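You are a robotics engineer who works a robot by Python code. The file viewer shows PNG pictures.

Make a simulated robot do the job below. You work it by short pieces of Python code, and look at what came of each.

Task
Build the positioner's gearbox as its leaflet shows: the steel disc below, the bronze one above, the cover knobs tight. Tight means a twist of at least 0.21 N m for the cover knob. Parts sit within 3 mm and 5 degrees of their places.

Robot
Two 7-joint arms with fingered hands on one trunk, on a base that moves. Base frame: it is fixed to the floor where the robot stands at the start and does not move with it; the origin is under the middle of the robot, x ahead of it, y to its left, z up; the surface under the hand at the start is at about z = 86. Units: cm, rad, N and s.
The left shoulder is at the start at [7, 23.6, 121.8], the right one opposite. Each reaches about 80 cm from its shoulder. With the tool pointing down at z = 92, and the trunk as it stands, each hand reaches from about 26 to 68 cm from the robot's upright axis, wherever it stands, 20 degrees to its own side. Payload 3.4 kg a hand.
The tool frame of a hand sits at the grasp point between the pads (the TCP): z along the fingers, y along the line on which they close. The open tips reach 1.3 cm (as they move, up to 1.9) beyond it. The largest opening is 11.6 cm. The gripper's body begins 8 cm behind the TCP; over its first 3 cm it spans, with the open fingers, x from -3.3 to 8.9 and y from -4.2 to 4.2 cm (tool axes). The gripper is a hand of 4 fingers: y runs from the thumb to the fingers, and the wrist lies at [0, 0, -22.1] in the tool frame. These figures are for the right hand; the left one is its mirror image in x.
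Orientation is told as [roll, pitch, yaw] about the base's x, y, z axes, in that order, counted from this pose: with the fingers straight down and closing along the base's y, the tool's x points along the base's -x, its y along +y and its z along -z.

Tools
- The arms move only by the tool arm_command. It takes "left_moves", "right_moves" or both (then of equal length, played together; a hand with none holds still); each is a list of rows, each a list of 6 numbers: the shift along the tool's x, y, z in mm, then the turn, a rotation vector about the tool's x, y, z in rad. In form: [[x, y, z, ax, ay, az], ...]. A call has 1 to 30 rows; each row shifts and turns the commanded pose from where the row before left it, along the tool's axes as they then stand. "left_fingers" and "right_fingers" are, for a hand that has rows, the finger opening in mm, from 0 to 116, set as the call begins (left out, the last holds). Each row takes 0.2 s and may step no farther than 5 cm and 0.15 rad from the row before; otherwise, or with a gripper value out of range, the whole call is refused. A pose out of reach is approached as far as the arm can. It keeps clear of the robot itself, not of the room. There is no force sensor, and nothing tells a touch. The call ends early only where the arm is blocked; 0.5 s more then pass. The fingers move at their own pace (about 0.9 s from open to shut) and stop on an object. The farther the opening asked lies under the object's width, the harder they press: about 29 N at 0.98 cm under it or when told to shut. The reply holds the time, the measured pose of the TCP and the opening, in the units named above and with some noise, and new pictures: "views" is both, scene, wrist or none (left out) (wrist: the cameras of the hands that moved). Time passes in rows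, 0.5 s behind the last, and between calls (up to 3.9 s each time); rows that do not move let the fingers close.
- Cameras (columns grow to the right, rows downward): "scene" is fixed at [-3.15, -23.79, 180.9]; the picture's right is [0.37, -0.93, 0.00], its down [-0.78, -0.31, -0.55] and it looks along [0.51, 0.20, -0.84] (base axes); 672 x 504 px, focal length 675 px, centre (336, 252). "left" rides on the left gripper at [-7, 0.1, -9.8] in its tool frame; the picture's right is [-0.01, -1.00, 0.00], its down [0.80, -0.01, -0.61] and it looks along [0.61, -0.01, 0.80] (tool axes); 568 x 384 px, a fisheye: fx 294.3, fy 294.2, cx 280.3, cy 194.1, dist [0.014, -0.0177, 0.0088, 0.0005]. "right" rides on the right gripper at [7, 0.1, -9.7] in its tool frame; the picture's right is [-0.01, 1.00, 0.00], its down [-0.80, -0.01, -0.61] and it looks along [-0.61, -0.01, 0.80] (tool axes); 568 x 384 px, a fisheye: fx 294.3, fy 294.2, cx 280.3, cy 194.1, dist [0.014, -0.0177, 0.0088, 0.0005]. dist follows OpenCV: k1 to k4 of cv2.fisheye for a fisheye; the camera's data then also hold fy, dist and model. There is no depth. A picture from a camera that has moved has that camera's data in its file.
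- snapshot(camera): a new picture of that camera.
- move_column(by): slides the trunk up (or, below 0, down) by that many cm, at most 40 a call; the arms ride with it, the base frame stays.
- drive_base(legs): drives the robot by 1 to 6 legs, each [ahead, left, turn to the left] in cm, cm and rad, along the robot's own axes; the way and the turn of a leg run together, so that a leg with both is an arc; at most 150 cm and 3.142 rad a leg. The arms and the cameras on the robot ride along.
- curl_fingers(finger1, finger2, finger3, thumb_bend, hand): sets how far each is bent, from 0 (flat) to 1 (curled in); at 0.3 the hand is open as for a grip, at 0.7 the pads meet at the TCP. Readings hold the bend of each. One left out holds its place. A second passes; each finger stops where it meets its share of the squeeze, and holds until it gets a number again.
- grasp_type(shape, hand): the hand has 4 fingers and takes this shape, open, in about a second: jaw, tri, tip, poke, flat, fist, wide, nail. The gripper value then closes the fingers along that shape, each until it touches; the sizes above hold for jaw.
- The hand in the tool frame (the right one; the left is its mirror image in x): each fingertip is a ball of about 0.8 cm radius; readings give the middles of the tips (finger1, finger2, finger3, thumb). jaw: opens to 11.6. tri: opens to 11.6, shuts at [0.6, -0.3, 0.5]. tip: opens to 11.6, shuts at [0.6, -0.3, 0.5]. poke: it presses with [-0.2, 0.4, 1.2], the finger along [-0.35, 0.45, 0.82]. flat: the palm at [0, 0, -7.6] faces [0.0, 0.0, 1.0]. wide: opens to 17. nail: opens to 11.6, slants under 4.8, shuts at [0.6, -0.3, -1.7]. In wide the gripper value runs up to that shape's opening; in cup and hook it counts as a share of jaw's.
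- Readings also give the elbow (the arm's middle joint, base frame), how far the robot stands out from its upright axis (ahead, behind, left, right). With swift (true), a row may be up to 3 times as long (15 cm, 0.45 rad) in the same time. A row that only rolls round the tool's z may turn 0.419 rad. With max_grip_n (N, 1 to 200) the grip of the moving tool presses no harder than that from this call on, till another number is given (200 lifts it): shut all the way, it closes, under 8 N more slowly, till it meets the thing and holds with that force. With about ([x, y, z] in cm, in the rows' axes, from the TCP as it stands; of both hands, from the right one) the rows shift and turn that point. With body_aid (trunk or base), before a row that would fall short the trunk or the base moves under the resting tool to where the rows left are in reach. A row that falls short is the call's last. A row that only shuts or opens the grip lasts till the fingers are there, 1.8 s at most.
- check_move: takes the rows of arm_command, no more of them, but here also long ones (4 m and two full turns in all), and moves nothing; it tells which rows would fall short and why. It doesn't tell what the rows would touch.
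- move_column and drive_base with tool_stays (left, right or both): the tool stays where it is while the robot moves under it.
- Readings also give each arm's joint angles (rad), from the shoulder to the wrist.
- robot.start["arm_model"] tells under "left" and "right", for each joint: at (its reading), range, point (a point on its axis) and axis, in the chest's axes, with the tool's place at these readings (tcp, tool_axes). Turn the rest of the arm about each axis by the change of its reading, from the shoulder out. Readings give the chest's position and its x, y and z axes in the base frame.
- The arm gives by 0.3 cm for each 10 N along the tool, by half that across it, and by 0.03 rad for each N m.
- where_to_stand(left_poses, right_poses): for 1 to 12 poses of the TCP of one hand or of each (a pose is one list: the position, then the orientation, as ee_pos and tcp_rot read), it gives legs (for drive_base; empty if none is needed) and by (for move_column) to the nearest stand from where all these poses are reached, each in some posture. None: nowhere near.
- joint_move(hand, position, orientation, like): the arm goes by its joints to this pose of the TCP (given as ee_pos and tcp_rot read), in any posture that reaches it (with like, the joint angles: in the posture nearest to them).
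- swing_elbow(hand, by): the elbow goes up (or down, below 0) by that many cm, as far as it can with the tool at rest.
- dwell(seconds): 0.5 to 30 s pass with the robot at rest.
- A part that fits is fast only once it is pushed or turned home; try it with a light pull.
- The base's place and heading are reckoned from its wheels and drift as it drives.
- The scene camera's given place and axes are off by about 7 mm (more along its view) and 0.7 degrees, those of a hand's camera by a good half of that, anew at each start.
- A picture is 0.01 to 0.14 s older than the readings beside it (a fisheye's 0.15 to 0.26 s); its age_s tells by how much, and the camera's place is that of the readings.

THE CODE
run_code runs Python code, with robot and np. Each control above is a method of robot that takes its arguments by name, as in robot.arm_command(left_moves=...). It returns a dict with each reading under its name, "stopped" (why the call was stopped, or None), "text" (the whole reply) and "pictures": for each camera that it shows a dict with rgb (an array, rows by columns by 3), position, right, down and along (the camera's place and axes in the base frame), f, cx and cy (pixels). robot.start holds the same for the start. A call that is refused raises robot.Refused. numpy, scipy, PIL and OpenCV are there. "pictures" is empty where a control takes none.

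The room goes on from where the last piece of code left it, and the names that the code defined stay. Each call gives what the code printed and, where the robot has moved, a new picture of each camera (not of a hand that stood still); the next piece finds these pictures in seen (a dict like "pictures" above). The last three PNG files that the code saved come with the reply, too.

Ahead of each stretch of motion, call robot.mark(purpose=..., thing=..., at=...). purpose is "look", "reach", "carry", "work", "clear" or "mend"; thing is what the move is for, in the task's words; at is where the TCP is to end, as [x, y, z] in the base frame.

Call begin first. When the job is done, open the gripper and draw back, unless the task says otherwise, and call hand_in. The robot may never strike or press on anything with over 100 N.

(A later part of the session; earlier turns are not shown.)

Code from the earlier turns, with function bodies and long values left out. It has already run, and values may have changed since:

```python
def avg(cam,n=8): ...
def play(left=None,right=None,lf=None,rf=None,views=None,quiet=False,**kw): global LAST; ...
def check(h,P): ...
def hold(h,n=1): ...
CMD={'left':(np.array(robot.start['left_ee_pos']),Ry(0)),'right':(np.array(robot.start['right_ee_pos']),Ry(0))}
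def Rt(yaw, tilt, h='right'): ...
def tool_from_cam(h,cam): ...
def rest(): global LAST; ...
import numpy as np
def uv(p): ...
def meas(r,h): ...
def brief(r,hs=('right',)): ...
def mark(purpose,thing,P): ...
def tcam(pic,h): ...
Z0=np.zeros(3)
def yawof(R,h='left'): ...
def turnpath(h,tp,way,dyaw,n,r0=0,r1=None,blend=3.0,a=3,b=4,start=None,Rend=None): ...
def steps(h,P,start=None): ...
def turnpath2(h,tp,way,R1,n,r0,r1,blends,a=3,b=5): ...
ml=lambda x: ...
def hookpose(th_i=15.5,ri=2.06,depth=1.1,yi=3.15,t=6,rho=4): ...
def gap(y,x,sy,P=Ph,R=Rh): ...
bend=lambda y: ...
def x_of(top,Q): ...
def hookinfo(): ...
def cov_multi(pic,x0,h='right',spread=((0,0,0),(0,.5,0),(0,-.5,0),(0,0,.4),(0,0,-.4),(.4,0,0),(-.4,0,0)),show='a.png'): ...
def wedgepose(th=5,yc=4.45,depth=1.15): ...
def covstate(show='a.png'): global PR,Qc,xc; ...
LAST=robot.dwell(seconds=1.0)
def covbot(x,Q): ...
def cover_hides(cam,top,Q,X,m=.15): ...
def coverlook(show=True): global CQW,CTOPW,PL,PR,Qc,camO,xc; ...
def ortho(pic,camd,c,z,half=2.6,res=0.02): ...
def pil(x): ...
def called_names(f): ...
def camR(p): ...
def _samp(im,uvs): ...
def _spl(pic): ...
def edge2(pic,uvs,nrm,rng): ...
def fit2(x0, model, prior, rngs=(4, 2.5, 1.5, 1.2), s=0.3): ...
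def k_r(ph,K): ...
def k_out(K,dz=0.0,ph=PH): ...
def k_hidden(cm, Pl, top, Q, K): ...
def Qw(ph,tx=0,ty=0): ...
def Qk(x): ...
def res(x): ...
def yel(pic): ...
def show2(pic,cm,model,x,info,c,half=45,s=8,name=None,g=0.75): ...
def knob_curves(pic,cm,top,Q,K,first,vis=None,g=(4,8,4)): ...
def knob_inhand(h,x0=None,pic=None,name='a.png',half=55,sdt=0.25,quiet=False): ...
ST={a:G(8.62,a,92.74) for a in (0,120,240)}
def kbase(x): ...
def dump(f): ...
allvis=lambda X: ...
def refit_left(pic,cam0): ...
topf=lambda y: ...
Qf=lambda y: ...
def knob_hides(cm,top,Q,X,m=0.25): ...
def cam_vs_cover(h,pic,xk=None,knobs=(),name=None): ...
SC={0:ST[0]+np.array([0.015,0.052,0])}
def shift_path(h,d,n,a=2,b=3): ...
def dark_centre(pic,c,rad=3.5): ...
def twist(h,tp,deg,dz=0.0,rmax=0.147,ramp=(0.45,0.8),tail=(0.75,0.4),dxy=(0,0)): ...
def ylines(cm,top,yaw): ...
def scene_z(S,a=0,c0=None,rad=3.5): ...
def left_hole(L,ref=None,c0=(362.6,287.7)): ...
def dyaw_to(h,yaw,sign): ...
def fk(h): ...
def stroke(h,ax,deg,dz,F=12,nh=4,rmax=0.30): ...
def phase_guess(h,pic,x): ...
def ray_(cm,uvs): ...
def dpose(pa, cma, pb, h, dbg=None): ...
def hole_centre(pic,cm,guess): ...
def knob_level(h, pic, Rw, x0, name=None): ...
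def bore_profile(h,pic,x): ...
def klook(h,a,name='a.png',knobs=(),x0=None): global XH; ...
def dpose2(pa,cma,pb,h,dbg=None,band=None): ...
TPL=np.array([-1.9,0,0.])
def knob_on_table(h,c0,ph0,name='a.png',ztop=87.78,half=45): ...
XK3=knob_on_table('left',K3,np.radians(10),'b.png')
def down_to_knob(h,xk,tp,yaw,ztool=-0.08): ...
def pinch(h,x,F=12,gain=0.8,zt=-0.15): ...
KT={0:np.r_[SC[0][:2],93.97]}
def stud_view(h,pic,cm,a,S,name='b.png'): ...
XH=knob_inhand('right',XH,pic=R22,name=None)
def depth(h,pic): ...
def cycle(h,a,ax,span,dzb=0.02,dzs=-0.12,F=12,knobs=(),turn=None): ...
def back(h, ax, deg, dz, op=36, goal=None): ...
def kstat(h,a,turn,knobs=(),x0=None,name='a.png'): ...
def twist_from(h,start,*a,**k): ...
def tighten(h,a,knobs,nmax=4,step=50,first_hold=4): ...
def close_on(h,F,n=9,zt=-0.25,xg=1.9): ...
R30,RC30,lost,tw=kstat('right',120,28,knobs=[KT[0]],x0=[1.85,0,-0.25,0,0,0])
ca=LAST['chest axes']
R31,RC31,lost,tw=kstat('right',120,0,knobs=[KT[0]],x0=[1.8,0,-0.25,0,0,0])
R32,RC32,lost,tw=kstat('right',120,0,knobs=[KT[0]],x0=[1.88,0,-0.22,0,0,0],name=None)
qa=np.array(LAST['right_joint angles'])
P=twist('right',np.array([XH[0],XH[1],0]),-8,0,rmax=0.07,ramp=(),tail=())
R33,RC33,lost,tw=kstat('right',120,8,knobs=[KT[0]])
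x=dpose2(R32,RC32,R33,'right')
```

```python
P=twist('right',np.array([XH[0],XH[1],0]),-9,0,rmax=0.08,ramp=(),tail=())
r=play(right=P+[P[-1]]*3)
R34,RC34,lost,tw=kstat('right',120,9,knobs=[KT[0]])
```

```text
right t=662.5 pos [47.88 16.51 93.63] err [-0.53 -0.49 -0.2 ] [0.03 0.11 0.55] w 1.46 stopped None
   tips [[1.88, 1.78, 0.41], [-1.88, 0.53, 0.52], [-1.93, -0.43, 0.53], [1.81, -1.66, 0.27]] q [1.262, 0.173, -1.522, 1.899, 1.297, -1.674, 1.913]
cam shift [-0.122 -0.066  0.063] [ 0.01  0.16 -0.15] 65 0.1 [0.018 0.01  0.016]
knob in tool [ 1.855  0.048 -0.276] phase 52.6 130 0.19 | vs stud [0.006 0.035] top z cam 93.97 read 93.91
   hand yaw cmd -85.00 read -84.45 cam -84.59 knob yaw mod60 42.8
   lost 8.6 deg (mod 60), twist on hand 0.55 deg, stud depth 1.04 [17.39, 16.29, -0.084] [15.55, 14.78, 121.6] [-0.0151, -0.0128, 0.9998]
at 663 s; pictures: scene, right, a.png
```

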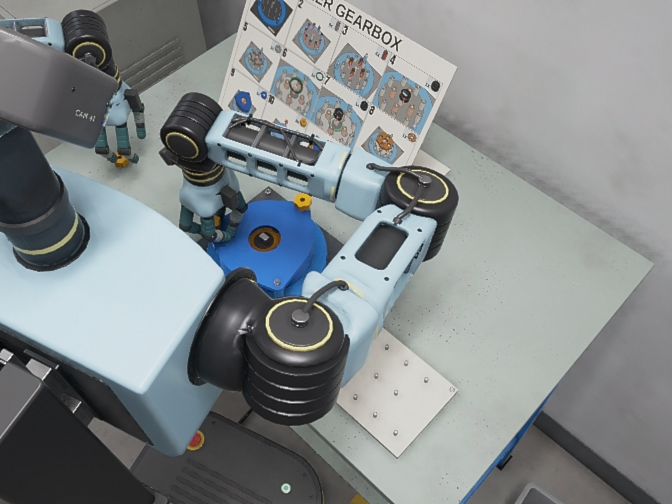

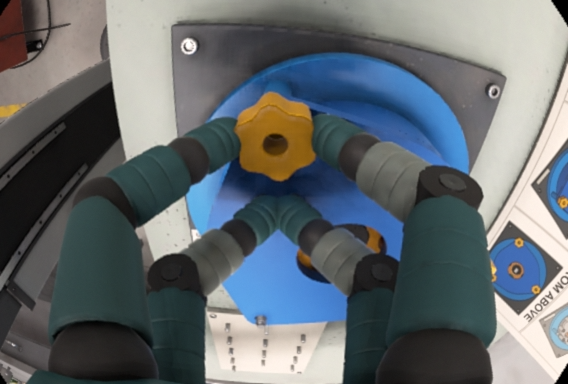

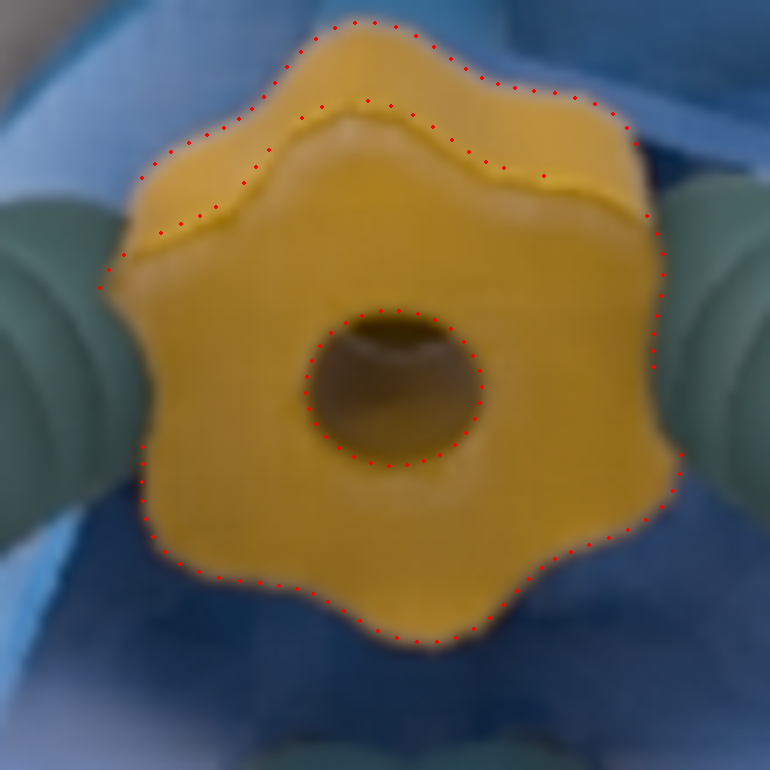

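```python
for i in range(4):
    d=np.array([XH[0]-1.86,0,0])*0.6
    if abs(d[0])<0.04: d*=0
    dw=CMD['right'][1]@d
    P=twist('right',np.array([1.86,0.03,0]),-10,0,rmax=0.09,ramp=(),tail=(),dxy=dw[:2])
    r=play(right=P+[P[-1]]*3)
    R35,RC35,lost,tw=kstat('right',120,10,knobs=[KT[0]])
    if tw>0.8 or abs(XH[0]-1.86)>0.25: break
```

```text
right t=663.6 pos [47.46 16.46 93.59] err [-0.66 -0.68 -0.24] [-0.02  0.08  0.87] w 1.49 stopped None
   tips [[1.88, 1.78, 0.41], [-1.88, 0.53, 0.52], [-1.93, -0.43, 0.53], [1.81, -1.66, 0.27]] q [1.244, 0.168, -1.51, 1.904, 1.285, -1.691, 2.086]
cam shift [0.035 0.108 0.141] [ 0.06  0.23 -0.03] 69 0.2 [0.025 0.011 0.019]
knob in tool [ 1.876  0.058 -0.275] phase 43.3 126 0.2 | vs stud [0.044 0.044] top z cam 94.00 read 93.86
   hand yaw cmd -95.00 read -94.13 cam -94.16 knob yaw mod60 42.5
   lost 9.7 deg (mod 60), twist on hand 0.87 deg, stud depth 1.08 [17.4, 16.29, -0.084] [15.6, 14.79, 121.6] [-0.0148, -0.0128, 0.9998]
at 664 s; pictures: scene, right, a.png
```

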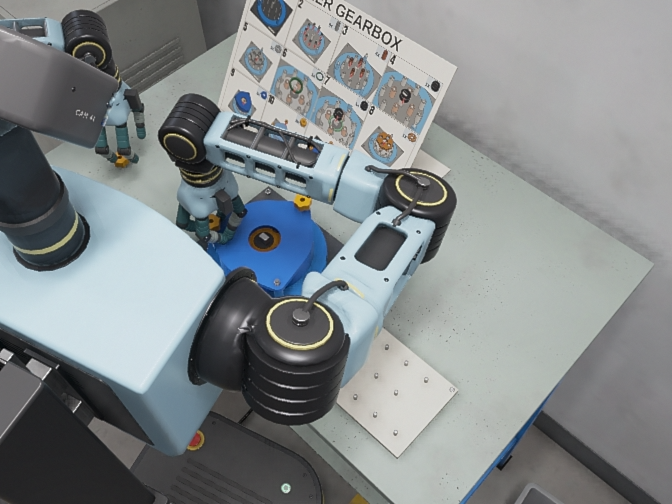

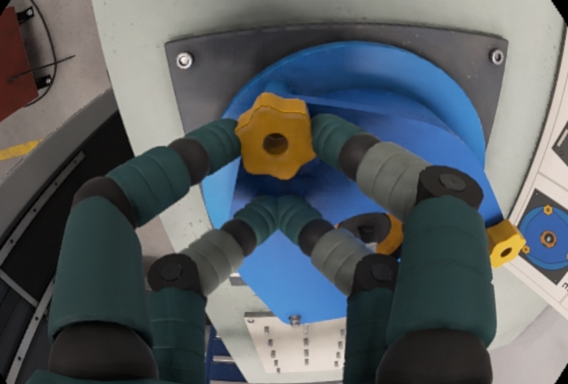

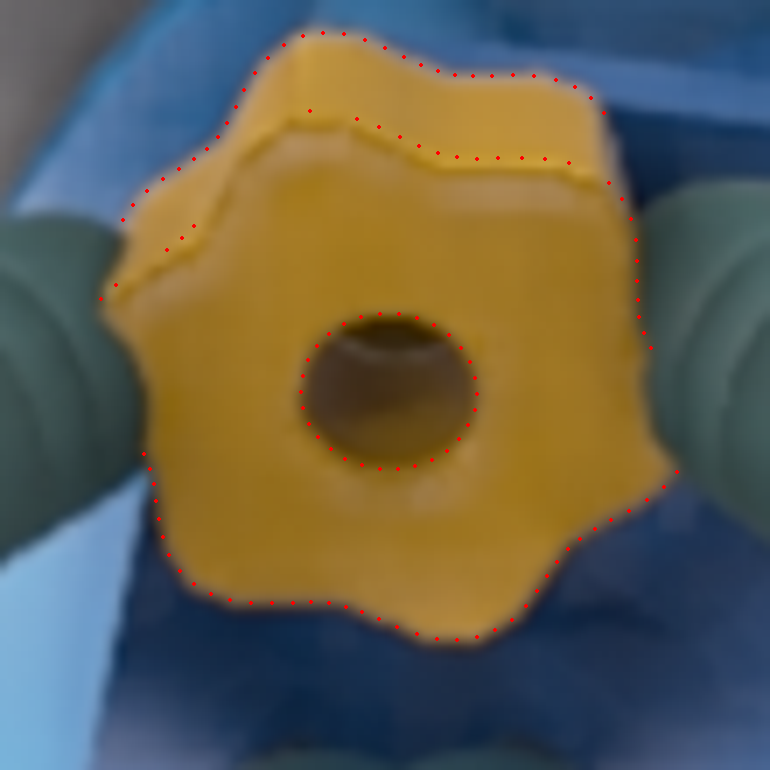

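```python
qa=np.array(LAST['right_joint angles'])
mark('clear','cover knob',meas(LAST,'right')[0])
r=play(right=hold('right',2),rf=44)
R36,RC36,lost,tw=kstat('right',120,0,knobs=[KT[0]],x0=[1.88,0,-0.25,0,0,0])
print(np.round(np.array(LAST['right_joint angles'])-qa,3)); dpose2(R35,RC35,R36,'right')
brief(LAST,['left'])
XK3=knob_on_table('left',XK3[:3],XK3[3],'b.png',ztop=87.64)
KT[120]=np.r_[SC[120][:2],93.97]
```

```text
right t=665.0 pos [47.42 16.44 93.62] err [-0.7  -0.7  -0.21] [ 0.    0.13 -0.1 ] w 4.48 stopped None
   tips [[1.92, 3.1, 0.51], [-1.85, 3.03, 0.55], [-1.87, -2.98, 0.47], [1.81, -2.98, 0.39]] q [1.243, 0.168, -1.508, 1.906, 1.283, -1.693, 2.103]
cam shift [0.039 0.124 0.14 ] [ 0.02  0.05 -0.05] 83 0.12 [0.016 0.008 0.014]
knob in tool [ 1.88   0.046 -0.191] phase 42.4 145 0.19 | vs stud [0.026 0.033] top z cam 93.95 read 93.81
   hand yaw cmd -95.00 read -95.10 cam -95.16 knob yaw mod60 42.5
   lost -0.0 deg (mod 60), twist on hand -0.10 deg, stud depth 1.03 [17.38, 16.28, -0.084] [15.55, 14.77, 121.6] [-0.0151, -0.0128, 0.9998]
[-0.001  0.     0.002  0.002 -0.002 -0.002  0.017]
hand moved [-0.023 -0.008  0.045] turn deg [ 0.015 -0.041 -1.012] sd yaw 0.020 n 26 med px 0.05 -> twist 0.59 N m
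left t=665.0 pos [59.21 40.28 92.11] err [-0.47 -0.53  0.  ] [-0.18 -0.18 -0.04] w 4.02 stopped None
   tips [[-1.93, 2.8, 0.46], [1.89, 2.76, 0.4], [1.92, -2.74, 0.43], [-1.88, -2.76, 0.36]] q [1.37, 1.262, -1.618, 2.033, -1.714, 1.382, 1.178]
left knob [59.06 42.99 87.71] phase 8.8 n 146 0.13 | tool [-2.65 -0.65  4.39] yaw 130.0
at 665 s; pictures: scene, right, a.png, b.png
```

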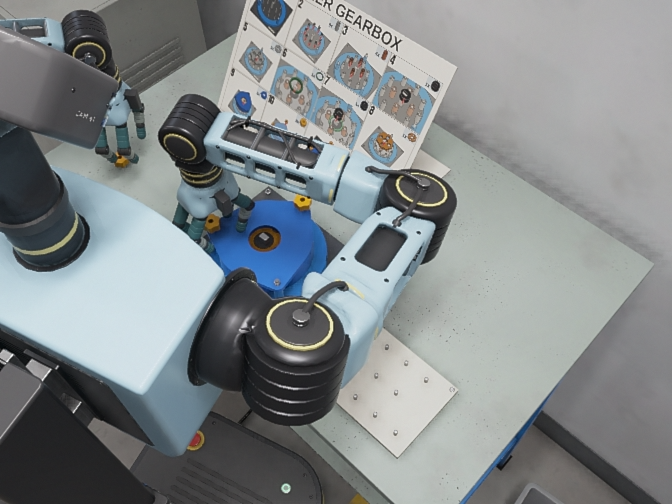

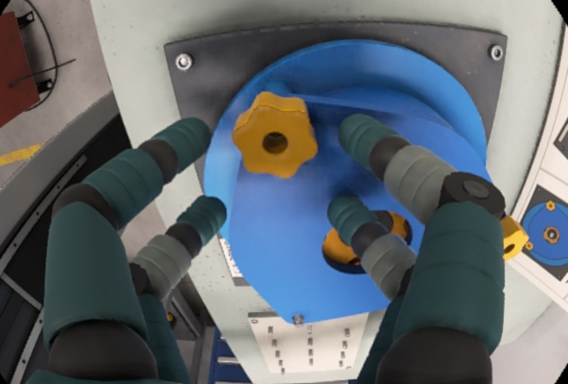

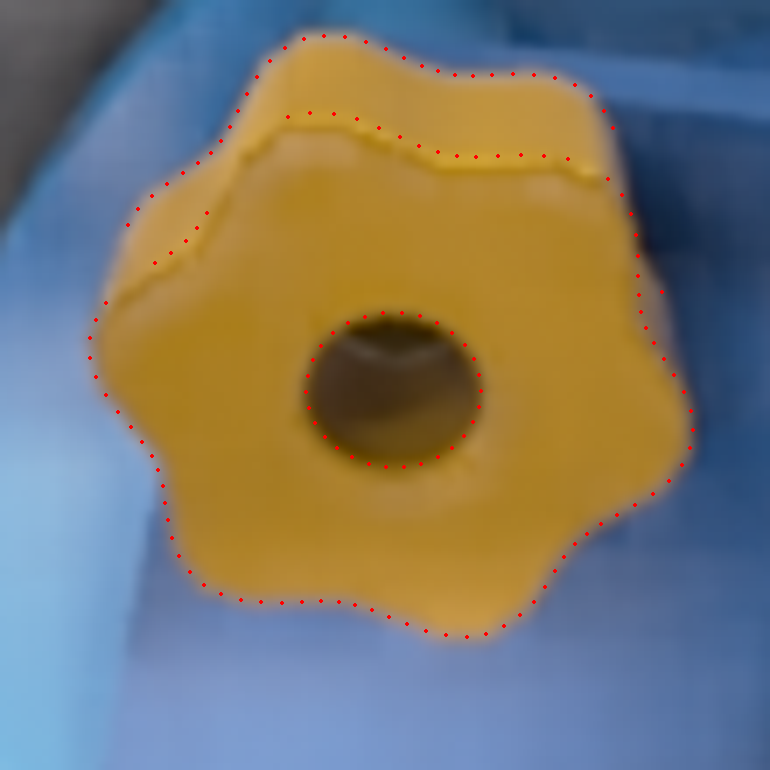

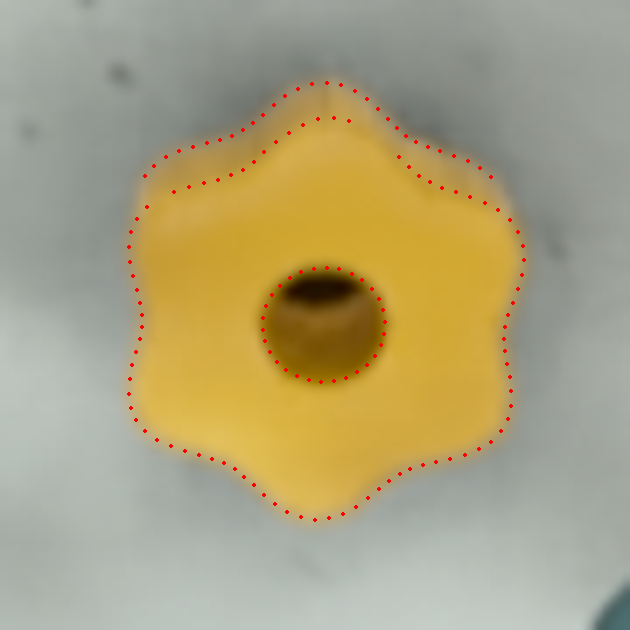

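```python
OFFR=np.array([-0.6,-0.6,-0.15]); OFFL2=np.array([-0.5,-0.53,-0.05])
pr,Rr=CMD['right']
endR=np.array([49.0,-27.0,103.0])
PR_=turnpath2('right',Z0,[pr+np.array([0,0,7.0]),np.array([51.0,-3.0,102.5]),endR],Rr,20,0,20,[3.0,8.0],a=4,b=5)
Pm,Rm=meas(LAST,'left'); off=Pm-CMD['left'][0]
goal=np.array([XK3[0],XK3[1],XK3[2]-0.10])-off
PL_=turnpath2('left',TPL,[goal],Rt(129,0),8,0,6,[],a=3,b=4)
PL_=hold('left',6)+PL_+[PL_[-1]]*6
print([np.round(p,1) for p,R in PR_[:6]],steps('right',PR_)); print(check('right',PR_))
mark('reach','cover knob',PL_[-1][0]+off)
r=play(left=PL_,right=PR_)
pic=avg('left',12); x,info=knob_level('left',pic,CMD['left'][1],np.array([-1.9,0,-0.1]),'a.png'); print(np.round(x[:3],2),np.degrees(x[5]),info['n'])
print(LAST['robot x, y, heading'])
```

```text
[array([48.1, 17.1, 94.2]), array([48.1, 17.1, 95.5]), array([48.1, 17.1, 97.5]), array([ 48.2,  16.4, 100.2]), array([ 48.6,  13.4, 101.1]), array([ 49.1,  10.2, 101.4])] (np.float64(3.251494760670893), np.float64(0.0))
every row is in reach
right fingertips at the last pose, as now bent (base frame): [[53.0, -25.8, 102.5], [51.2, -29.1, 102.5], [45.9, -26.4, 102.6], [47.6, -23.1, 102.6]]
left t=669.4 pos [59.44 41.27 87.57] err [-0.62 -0.43 -0.04] [-0.18  0.01 -0.08] w 4.02 stopped None
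   tips [[-1.93, 2.8, 0.46], [1.89, 2.76, 0.4], [1.92, -2.74, 0.43], [-1.88, -2.76, 0.36]] q [1.283, 1.232, -1.66, 1.948, -1.775, 1.271, 1.124]
right t=669.4 pos [ 48.54 -27.42 102.86] err [-0.46 -0.42 -0.14] [ 0.    0.13 -0.1 ] w 4.5 stopped None
   tips [[1.95, 3.05, 0.49], [-1.85, 3.03, 0.55], [-1.87, -2.98, 0.47], [1.81, -2.98, 0.39]] q [1.319, 1.593, -1.211, 2.11, 1.627, -1.682, 0.913]
[-1.82 -0.04 -0.13] 0.3284955480773004 151
[17.41, 16.32, -0.083]
at 669 s; pictures: scene, right, left, a.png
```

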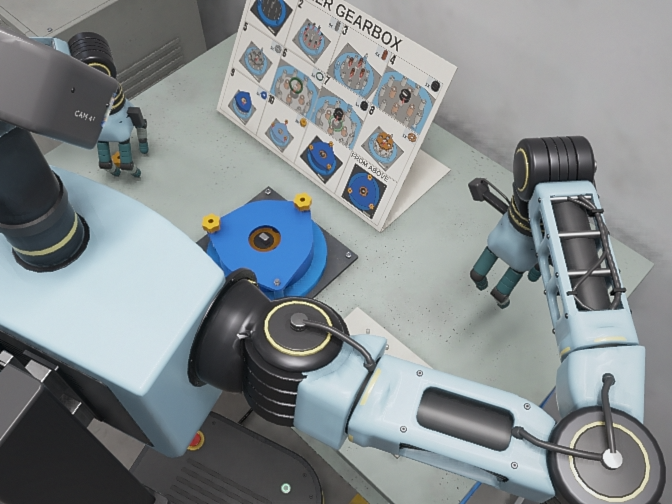

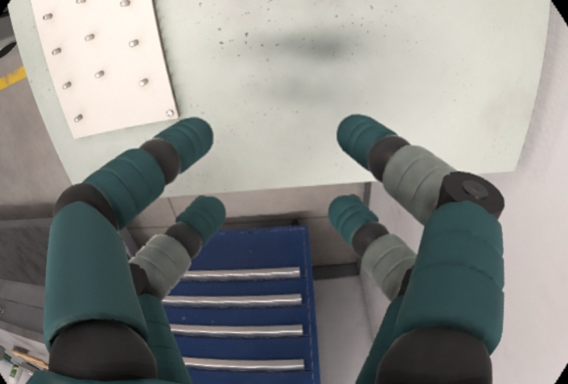

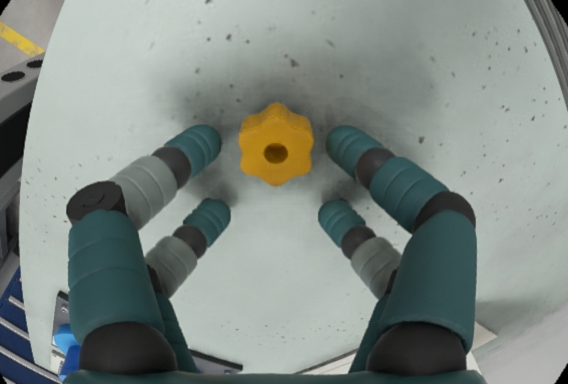

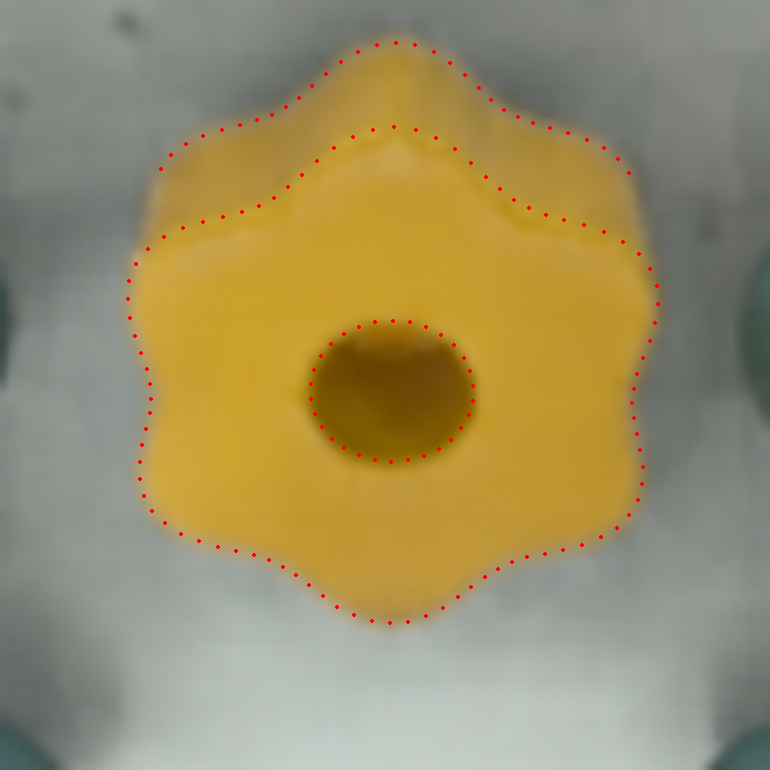

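```python
p0,R0_=CMD['left']; d=np.array([0.05,-0.03,0.0])
r=play(left=[(p0+R0_@d,R0_)]*9,lf=0,max_grip_n=12)
XH=knob_inhand('left',np.array([-1.87,0,-0.2,0,0,0]))
print(tcam(pic,'left')['position'],tcam(pic,'right')['position'])
TB=kbase(XH)
p0,R0_=CMD['left']; b0=p0+R0_@TB
hov=ST[240]+np.array([0,0,5.7])-OFFL2
way=[b0+np.array([-0.6,-1.0,9.0]), np.array([51.5,24.0,99.6]), hov+np.array([2.0,5.0,0.9]), hov]
P=turnpath('left',TB,way,np.radians(163-129),22,2,20,5.0,4,5)
for p,R in P: print(np.round(p,1),np.round(uv(p+R@TB),1),round((p+R@TB)[2],1),round(yawof(R,'left')))
print(steps('left',P)); print(check('left',P))
pe,Re=P[-1]
P2=twist_from('left',(pe+np.array([0,0,-6.2]),Re),TB,-332,0,rmax=0.5)
print(check('left',[P[5],P[10],P[15],P[-1]]+P2))
```

```text
left t=672.0 pos [59.45 41.16 87.38] err [-0.66 -0.5  -0.23] [-0.15 -0.1  -0.08] w 1.64 stopped None
   tips [[-1.89, 1.77, 0.39], [1.87, 0.58, 0.37], [1.85, -0.42, 0.41], [-1.86, -1.84, 0.39]] q [1.281, 1.23, -1.66, 1.95, -1.78, 1.271, 1.127]
left knob top in tool [-1.927  0.006 -0.232] tilt [0.  0.7] phase 3.5 base [-1.91  0.    1.37] sd [0.005 0.002 0.009] [0.24 0.17 0.18] 150 0.14
[-7.20856732 -0.09237303 -9.45333526] [ 6.47673576  0.3334721  -9.14784955]
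[60.1 41.6 88. ] [38.1 63.1] 86.6 129
[60.  41.5 89. ] [38.1 63. ] 87.6 129
[59.9 41.3 90.7] [38.1 62.7] 89.4 130
[59.8 40.9 93.2] [38.  62.3] 91.8 131
[59.3 39.7 95.6] [38. 61.] 94.2 133
[58.5 37.7 97.2] [38.  58.7] 95.8 135
[57.5 35.2 97.9] [38. 56.] 96.6 138
[56.5 32.7 98.5] [38.1 53.2] 97.2 140
[55.6 30.2 99.1] [38.1 50.5] 97.8 142
[54.6 27.6 99.7] [38.1 47.7] 98.4 144
[ 53.6  25.1 100.3] [38.2 45. ] 98.9 146
[ 52.6  22.6 100.7] [38.2 42.2] 99.3 148
[ 51.6  20.1 100.9] [38.1 39.4] 99.5 150
[ 50.5  17.6 100.9] [38.  36.6] 99.5 152
[ 49.3  15.1 100.9] [38.  33.8] 99.5 154
[ 48.2  12.6 100.8] [37.9 31. ] 99.4 157
[ 47.1  10.  100.7] [37.8 28.2] 99.3 159
[ 46.2   7.8 100.5] [37.8 25.7] 99.1 161
[ 45.5   6.  100.2] [37.8 23.7] 98.9 162
[ 45.    4.7 100. ] [37.8 22.3] 98.7 163
[44.6  4.  99.9] [37.8 21.5] 98.5 163
[44.5  3.7 99.9] [37.8 21.2] 98.5 163
(np.float64(2.760749093191594), np.float64(0.03708824660487959))
every row is in reach
left fingertips at the last pose, as now bent (base frame): [[42.0, 4.3, 99.5], [45.8, 2.8, 99.5], [46.4, 3.7, 99.5], [44.4, 7.2, 99.5]]
every row is in reach
left fingertips at the last pose, as now bent (base frame): [[42.8, 3.9, 93.3], [46.8, 4.4, 93.3], [47.0, 5.5, 93.3], [43.5, 7.6, 93.3]]
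at 672 s; pictures: scene, left, a.png
```

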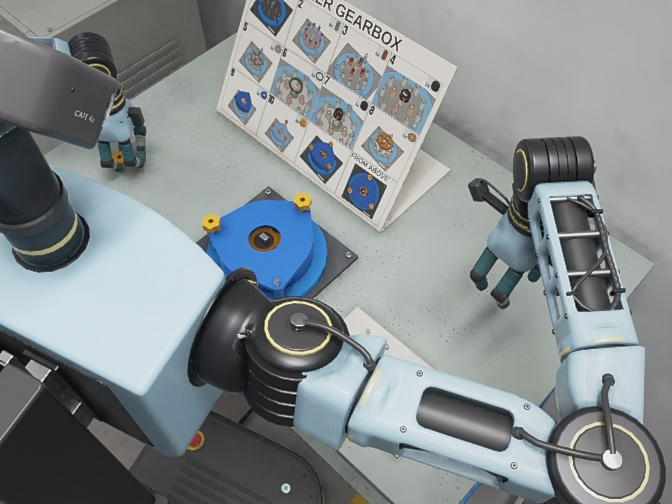

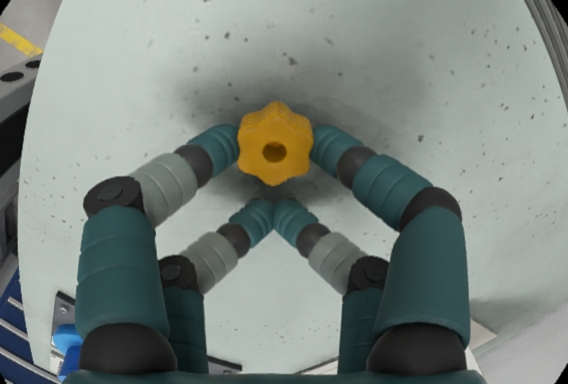

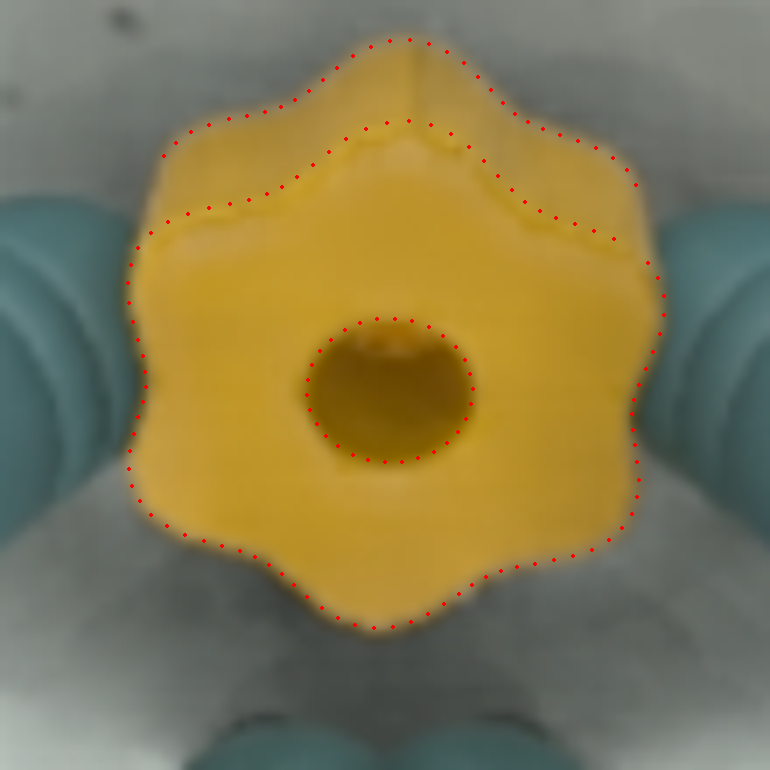

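```python
mark('carry','cover knob',ST[240]-Rt(163,0)@TB)
r=play(left=P+[P[-1]]*2)
L40=avg('left',12)
XH=knob_inhand('left',XH,pic=L40,name=None)
LC40=cam_vs_cover('left',L40,XH,knobs=list(KT.values()),name='a.png')
Pf,Rf=tool_from_cam('left',LC40)
print('knob base vs stud',np.round(Pf+Rf@kbase(XH)-ST[240],3),'axis',np.round(np.degrees((Rf@Qk(XH))[:2,2]),2),LAST['robot x, y, heading'])
stud_view('left',L40,LC40,240,ST[240])
```

```text
left t=676.9 pos [44.47  4.01 99.72] err [-0.07  0.3  -0.14] [-0.21  0.1  -0.04] w 1.65 stopped None
   tips [[-1.89, 1.77, 0.39], [1.87, 0.58, 0.37], [1.85, -0.42, 0.41], [-1.86, -1.84, 0.39]] q [1.553, 0.07, -1.543, 1.92, -1.576, 1.571, 2.819]
left knob top in tool [-1.883 -0.016 -0.232] tilt [0.6 0. ] phase 3.9 base [-1.88 -0.03  1.37] sd [0.005 0.002 0.01 ] [0.24 0.16 0.18] 151 0.17
cam shift [-0.009 -0.016  0.256] [ 0.27  0.18 -0.2 ] 76 0.11 [0.018 0.022 0.015]
knob base vs stud [0.463 0.834 5.876] axis [-0.16 -0.52] [18.08, 17.08, -0.089]
at 677 s; pictures: scene, right, left, a.png, b.png
```

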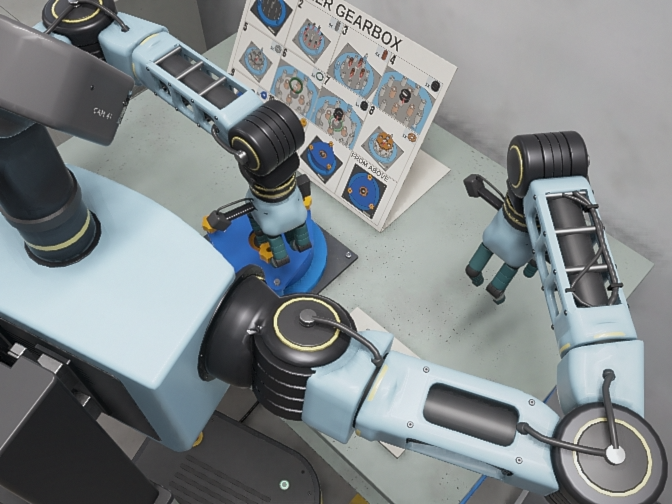

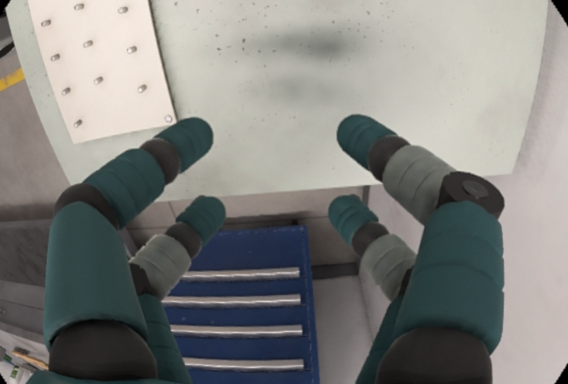

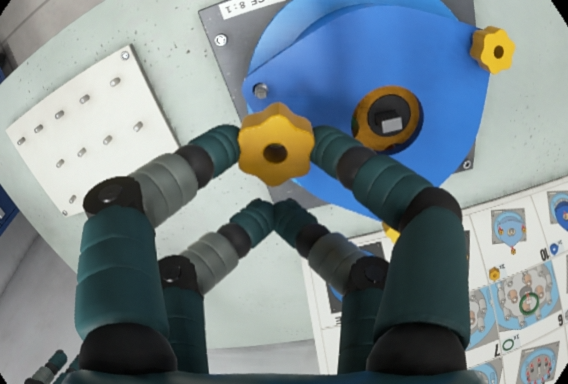

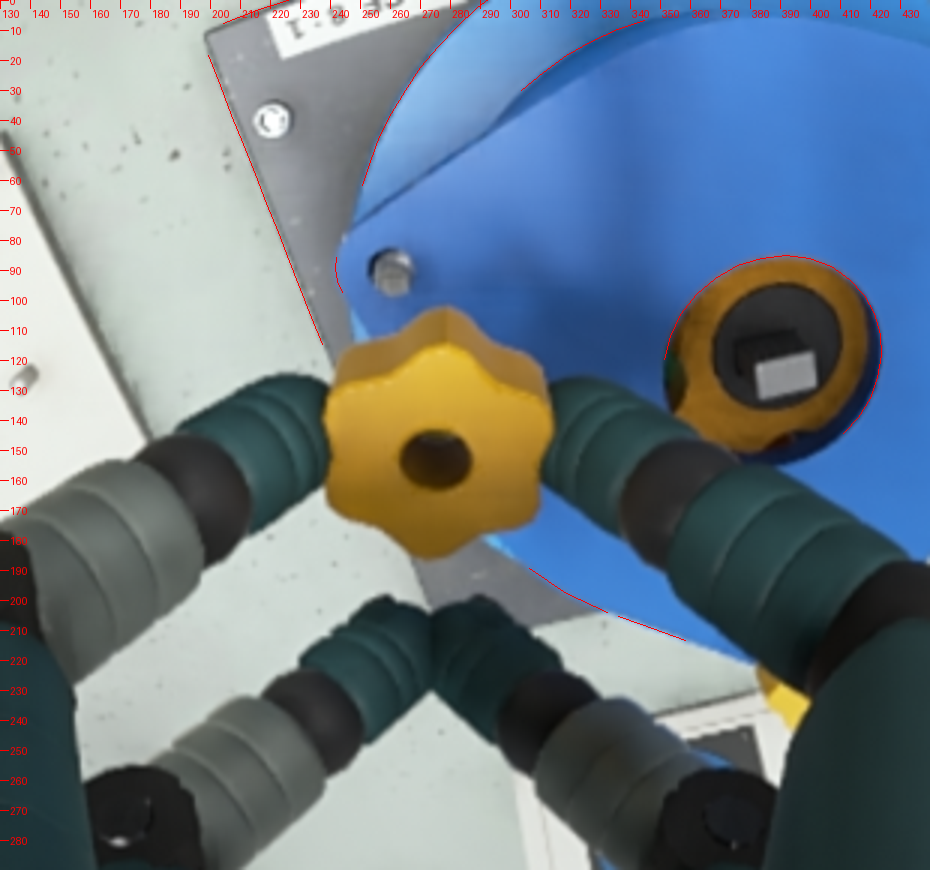

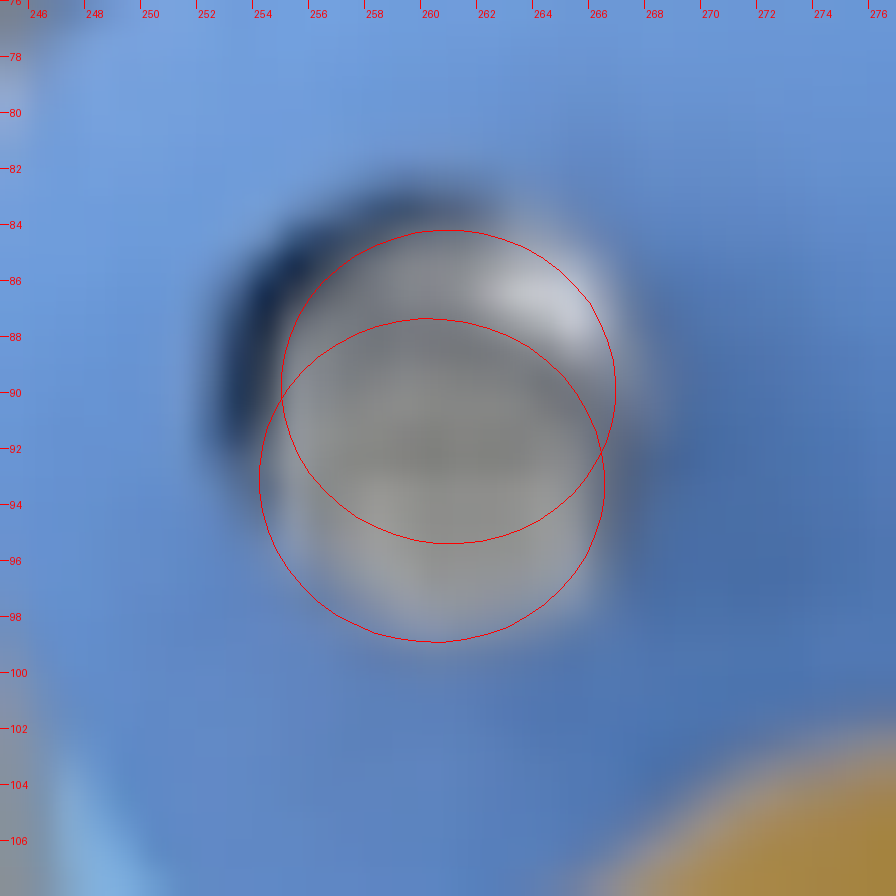

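```python
SC[240]=ST[240]+0.03*np.array([0.77,-0.64,0])
rest(); print(LAST['robot x, y, heading'],LAST['chest position'])
def over_stud(h,a):
    global XH
    pic=avg(h,12); XH=knob_inhand(h,XH,pic=pic,name=None)
    cm=cam_vs_cover(h,pic,XH,knobs=list(KT.values()),name='a.png'); Pf,Rf=tool_from_cam(h,cm)
    d=Pf+Rf@kbase(XH)-SC[a]
    print('knob base vs stud',np.round(d,3),'top',np.round(Pf+Rf@XH[:3]-SC[a],3),'axis',np.round(np.degrees((Rf@Qk(XH))[:2,2]),2),LAST['robot x, y, heading'])
    return d
d=over_stud('left',240)
if abs(d[0]-0.44)<0.15 and abs(d[1]-0.85)<0.15:
    P=turnpath2('left',Z0,[CMD['left'][0]+np.array([-d[0],-d[1],-2.5]),CMD['left'][0]+np.array([-d[0],-d[1],-(d[2]-0.65)])],CMD['left'][1],8,0,8,[1.5],a=2,b=4)
    r=play(left=P+[P[-1]]*3)
    d=over_stud('left',240)
```

```text
[18.05, 17.05, -0.089] [16.31, 14.26, 121.53]
left knob top in tool [-1.882 -0.016 -0.23 ] tilt [0.6 0. ] phase 3.9 base [-1.88 -0.03  1.37] sd [0.005 0.002 0.01 ] [0.24 0.16 0.18] 151 0.16
cam shift [-0.056 -0.027  0.287] [-0.08  0.24 -0.18] 75 0.19 [0.018 0.023 0.015]
knob base vs stud [0.341 0.863 5.919] top [0.34  0.859 7.519] axis [-0.03 -0.15] [18.05, 17.05, -0.089]
left t=679.7 pos [44.15  3.14 94.52] err [-0.06  0.28 -0.07] [-0.21  0.1  -0.04] w 1.65 stopped None
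   tips [[-1.89, 1.77, 0.39], [1.87, 0.58, 0.37], [1.85, -0.42, 0.41], [-1.86, -1.84, 0.39]] q [1.489, 0.03, -1.662, 1.876, -1.674, 1.477, 2.824]
left knob top in tool [-1.893 -0.014 -0.259] tilt [ 0.9 -0. ] phase 4.0 base [-1.89 -0.04  1.34] sd [0.005 0.002 0.01 ] [0.24 0.16 0.17] 151 0.15
cam shift [-0.129 -0.034  0.197] [-0.13  0.06 -0.14] 77 0.11 [0.008 0.015 0.015]
knob base vs stud [-0.012 -0.04   0.633] top [-0.022 -0.05   2.233] axis [-0.38 -0.35] [18.07, 17.07, -0.089]
at 680 s; pictures: scene, left, a.png
```

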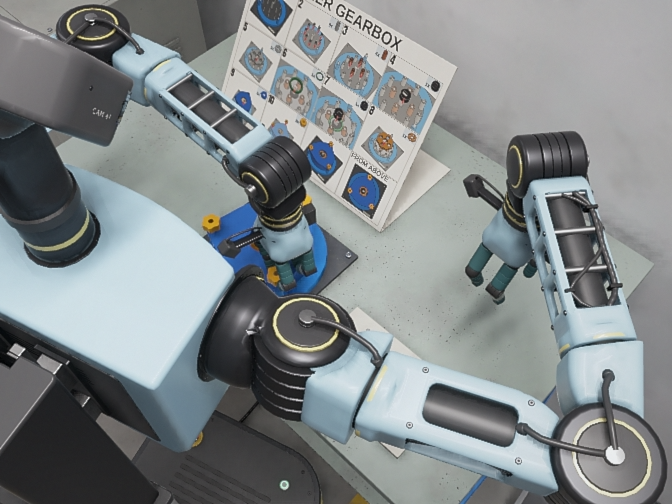

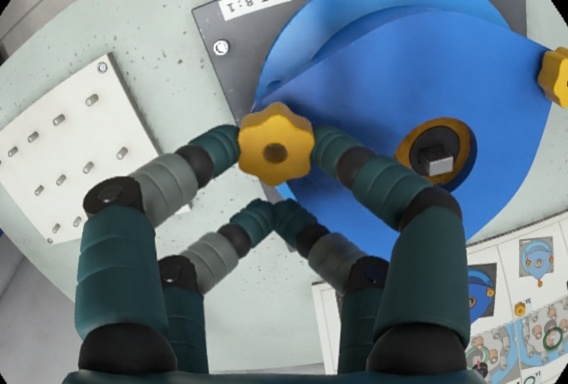

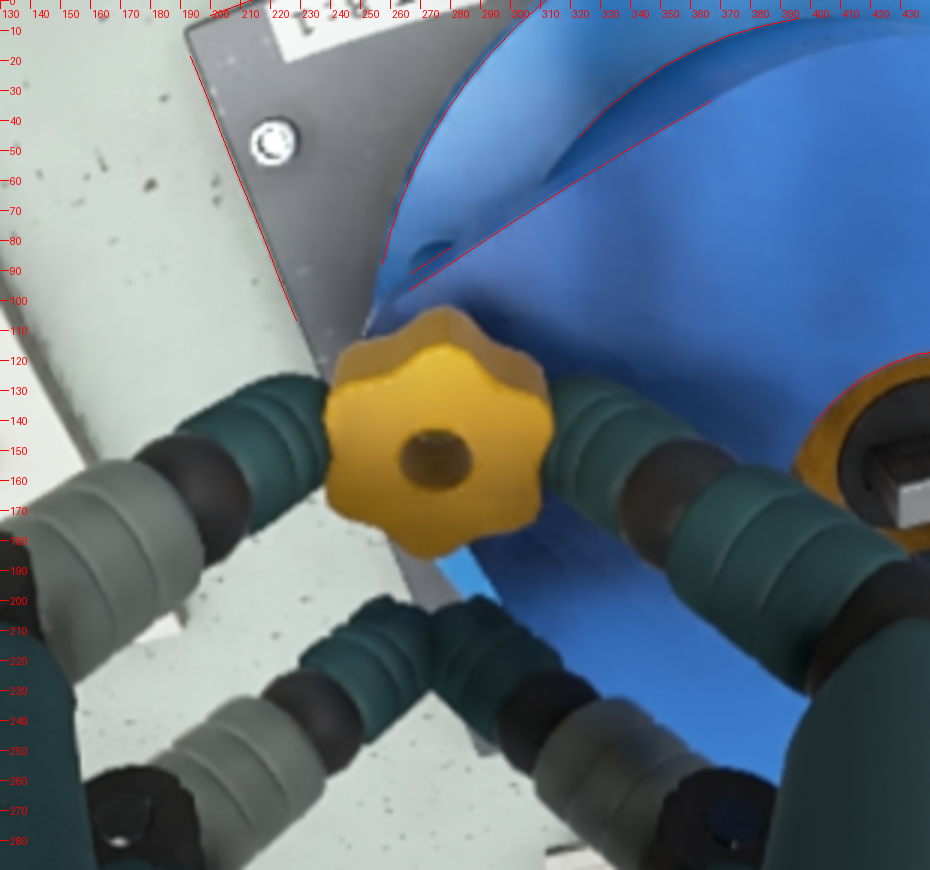

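```python
P=shift_path('left',[0.015,0.035,-0.72],3,1,2)
r=play(left=P+[P[-1]]*2)
KY=[0]
L41,LC41,lost,tw=kstat('left',240,0,knobs=list(KT.values()))
_=knob_inhand('left',XH,pic=L41,name=None)
```

```text
left t=680.8 pos [44.14  3.19 93.9 ] err [-0.08  0.3   0.03] [-0.18  0.15 -0.04] w 1.68 stopped None
   tips [[-1.89, 1.77, 0.39], [1.87, 0.58, 0.37], [1.85, -0.42, 0.41], [-1.86, -1.84, 0.39]] q [1.482, 0.026, -1.674, 1.868, -1.682, 1.468, 2.819]
cam shift [-0.139 -0.025  0.269] [-0.04  0.02 -0.09] 77 0.14 [0.008 0.013 0.014]
knob in tool [-1.909 -0.036 -0.341] phase 4.4 152 0.19 | vs stud [-0.041  0.035] top z cam 94.51 read 94.24
   hand yaw cmd 163.00 read 162.96 cam 162.86 knob yaw mod60 38.5
   lost -21.5 deg (mod 60), twist on hand -0.04 deg, stud depth 1.09 [18.06, 17.07, -0.089] [16.29, 14.33, 121.51] [-0.0135, -0.0232, 0.9996]
left knob top in tool [-1.909 -0.032 -0.34 ] tilt [ 1.1 -0.1] phase 4.1 base [-1.91 -0.06  1.26] sd [0.005 0.002 0.01 ] [0.24 0.15 0.17] 151 0.16
at 681 s; pictures: scene, left, a.png
```

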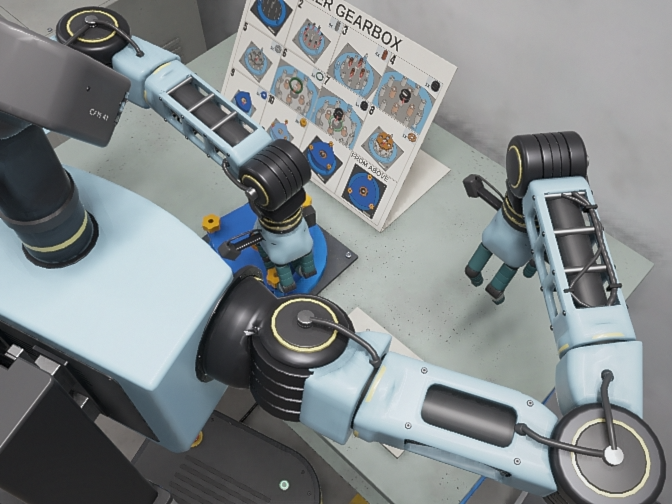

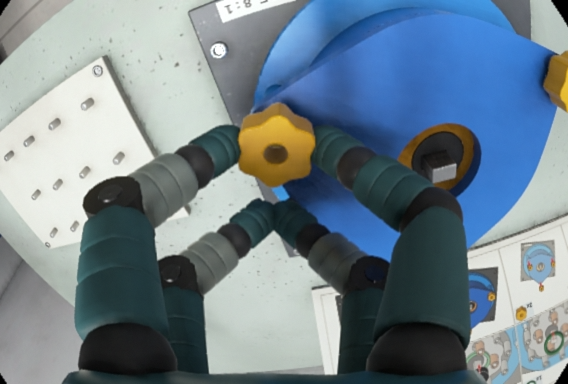

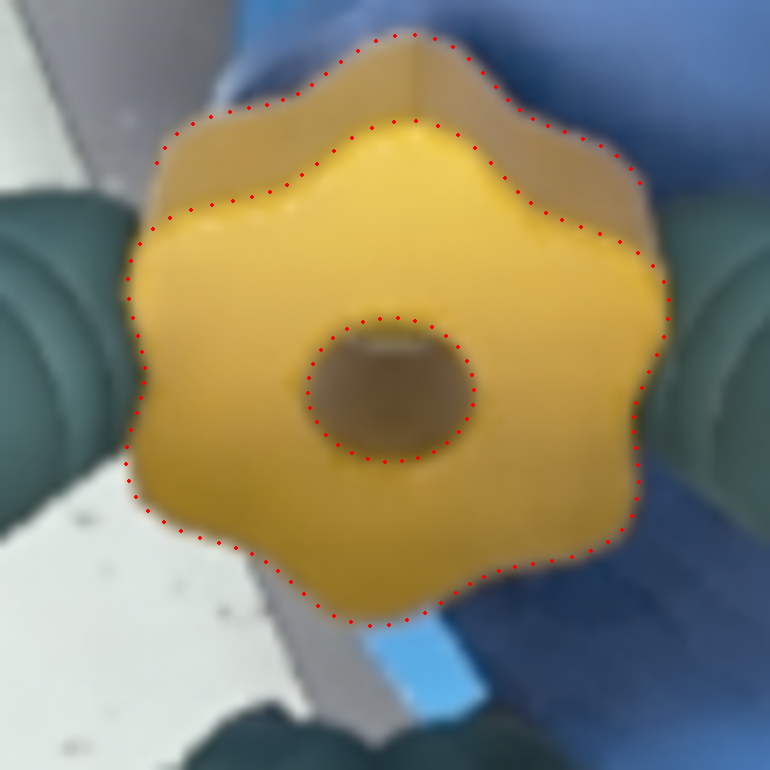

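```python
P=twist('left',np.array([-1.9,-0.03,0]),-330,-0.15,rmax=0.225,ramp=(0.3,0.7),tail=(0.7,0.3))
print(len(P))
mark('work','cover knob',P[-1][0]+np.array([-0.07,0.3,0]))
r=play(left=P+[P[-1]]*(30-len(P)),swift=True)
L42,LC42,lost,tw=kstat('left',240,330,knobs=list(KT.values()))
```

```text
28
left t=686.9 pos [44.55  4.02 93.68] err [-0.09  0.25 -0.04] [-0.1   0.08  0.27] w 1.74 stopped None
   tips [[-1.89, 1.77, 0.39], [1.87, 0.58, 0.37], [1.85, -0.42, 0.41], [-1.9, -1.87, 0.24]] q [1.599, 0.044, -1.763, 1.89, -1.597, 1.354, -2.937]
cam shift [-0.066  0.081  0.226] [-0.28  0.33  0.32] 95 0.19 [0.007 0.015 0.017]
knob in tool [-1.961 -0.002 -0.507] phase 3.4 150 0.18 | vs stud [-0.042  0.042] top z cam 94.43 read 94.19
   hand yaw cmd -167.00 read -166.73 cam -166.42 knob yaw mod60 10.2
   lost 1.7 deg (mod 60), twist on hand 0.27 deg, stud depth 1.06 [18.06, 17.07, -0.089] [16.3, 14.3, 121.5] [-0.0134, -0.0234, 0.9996]
at 687 s; pictures: scene, left, a.png
```

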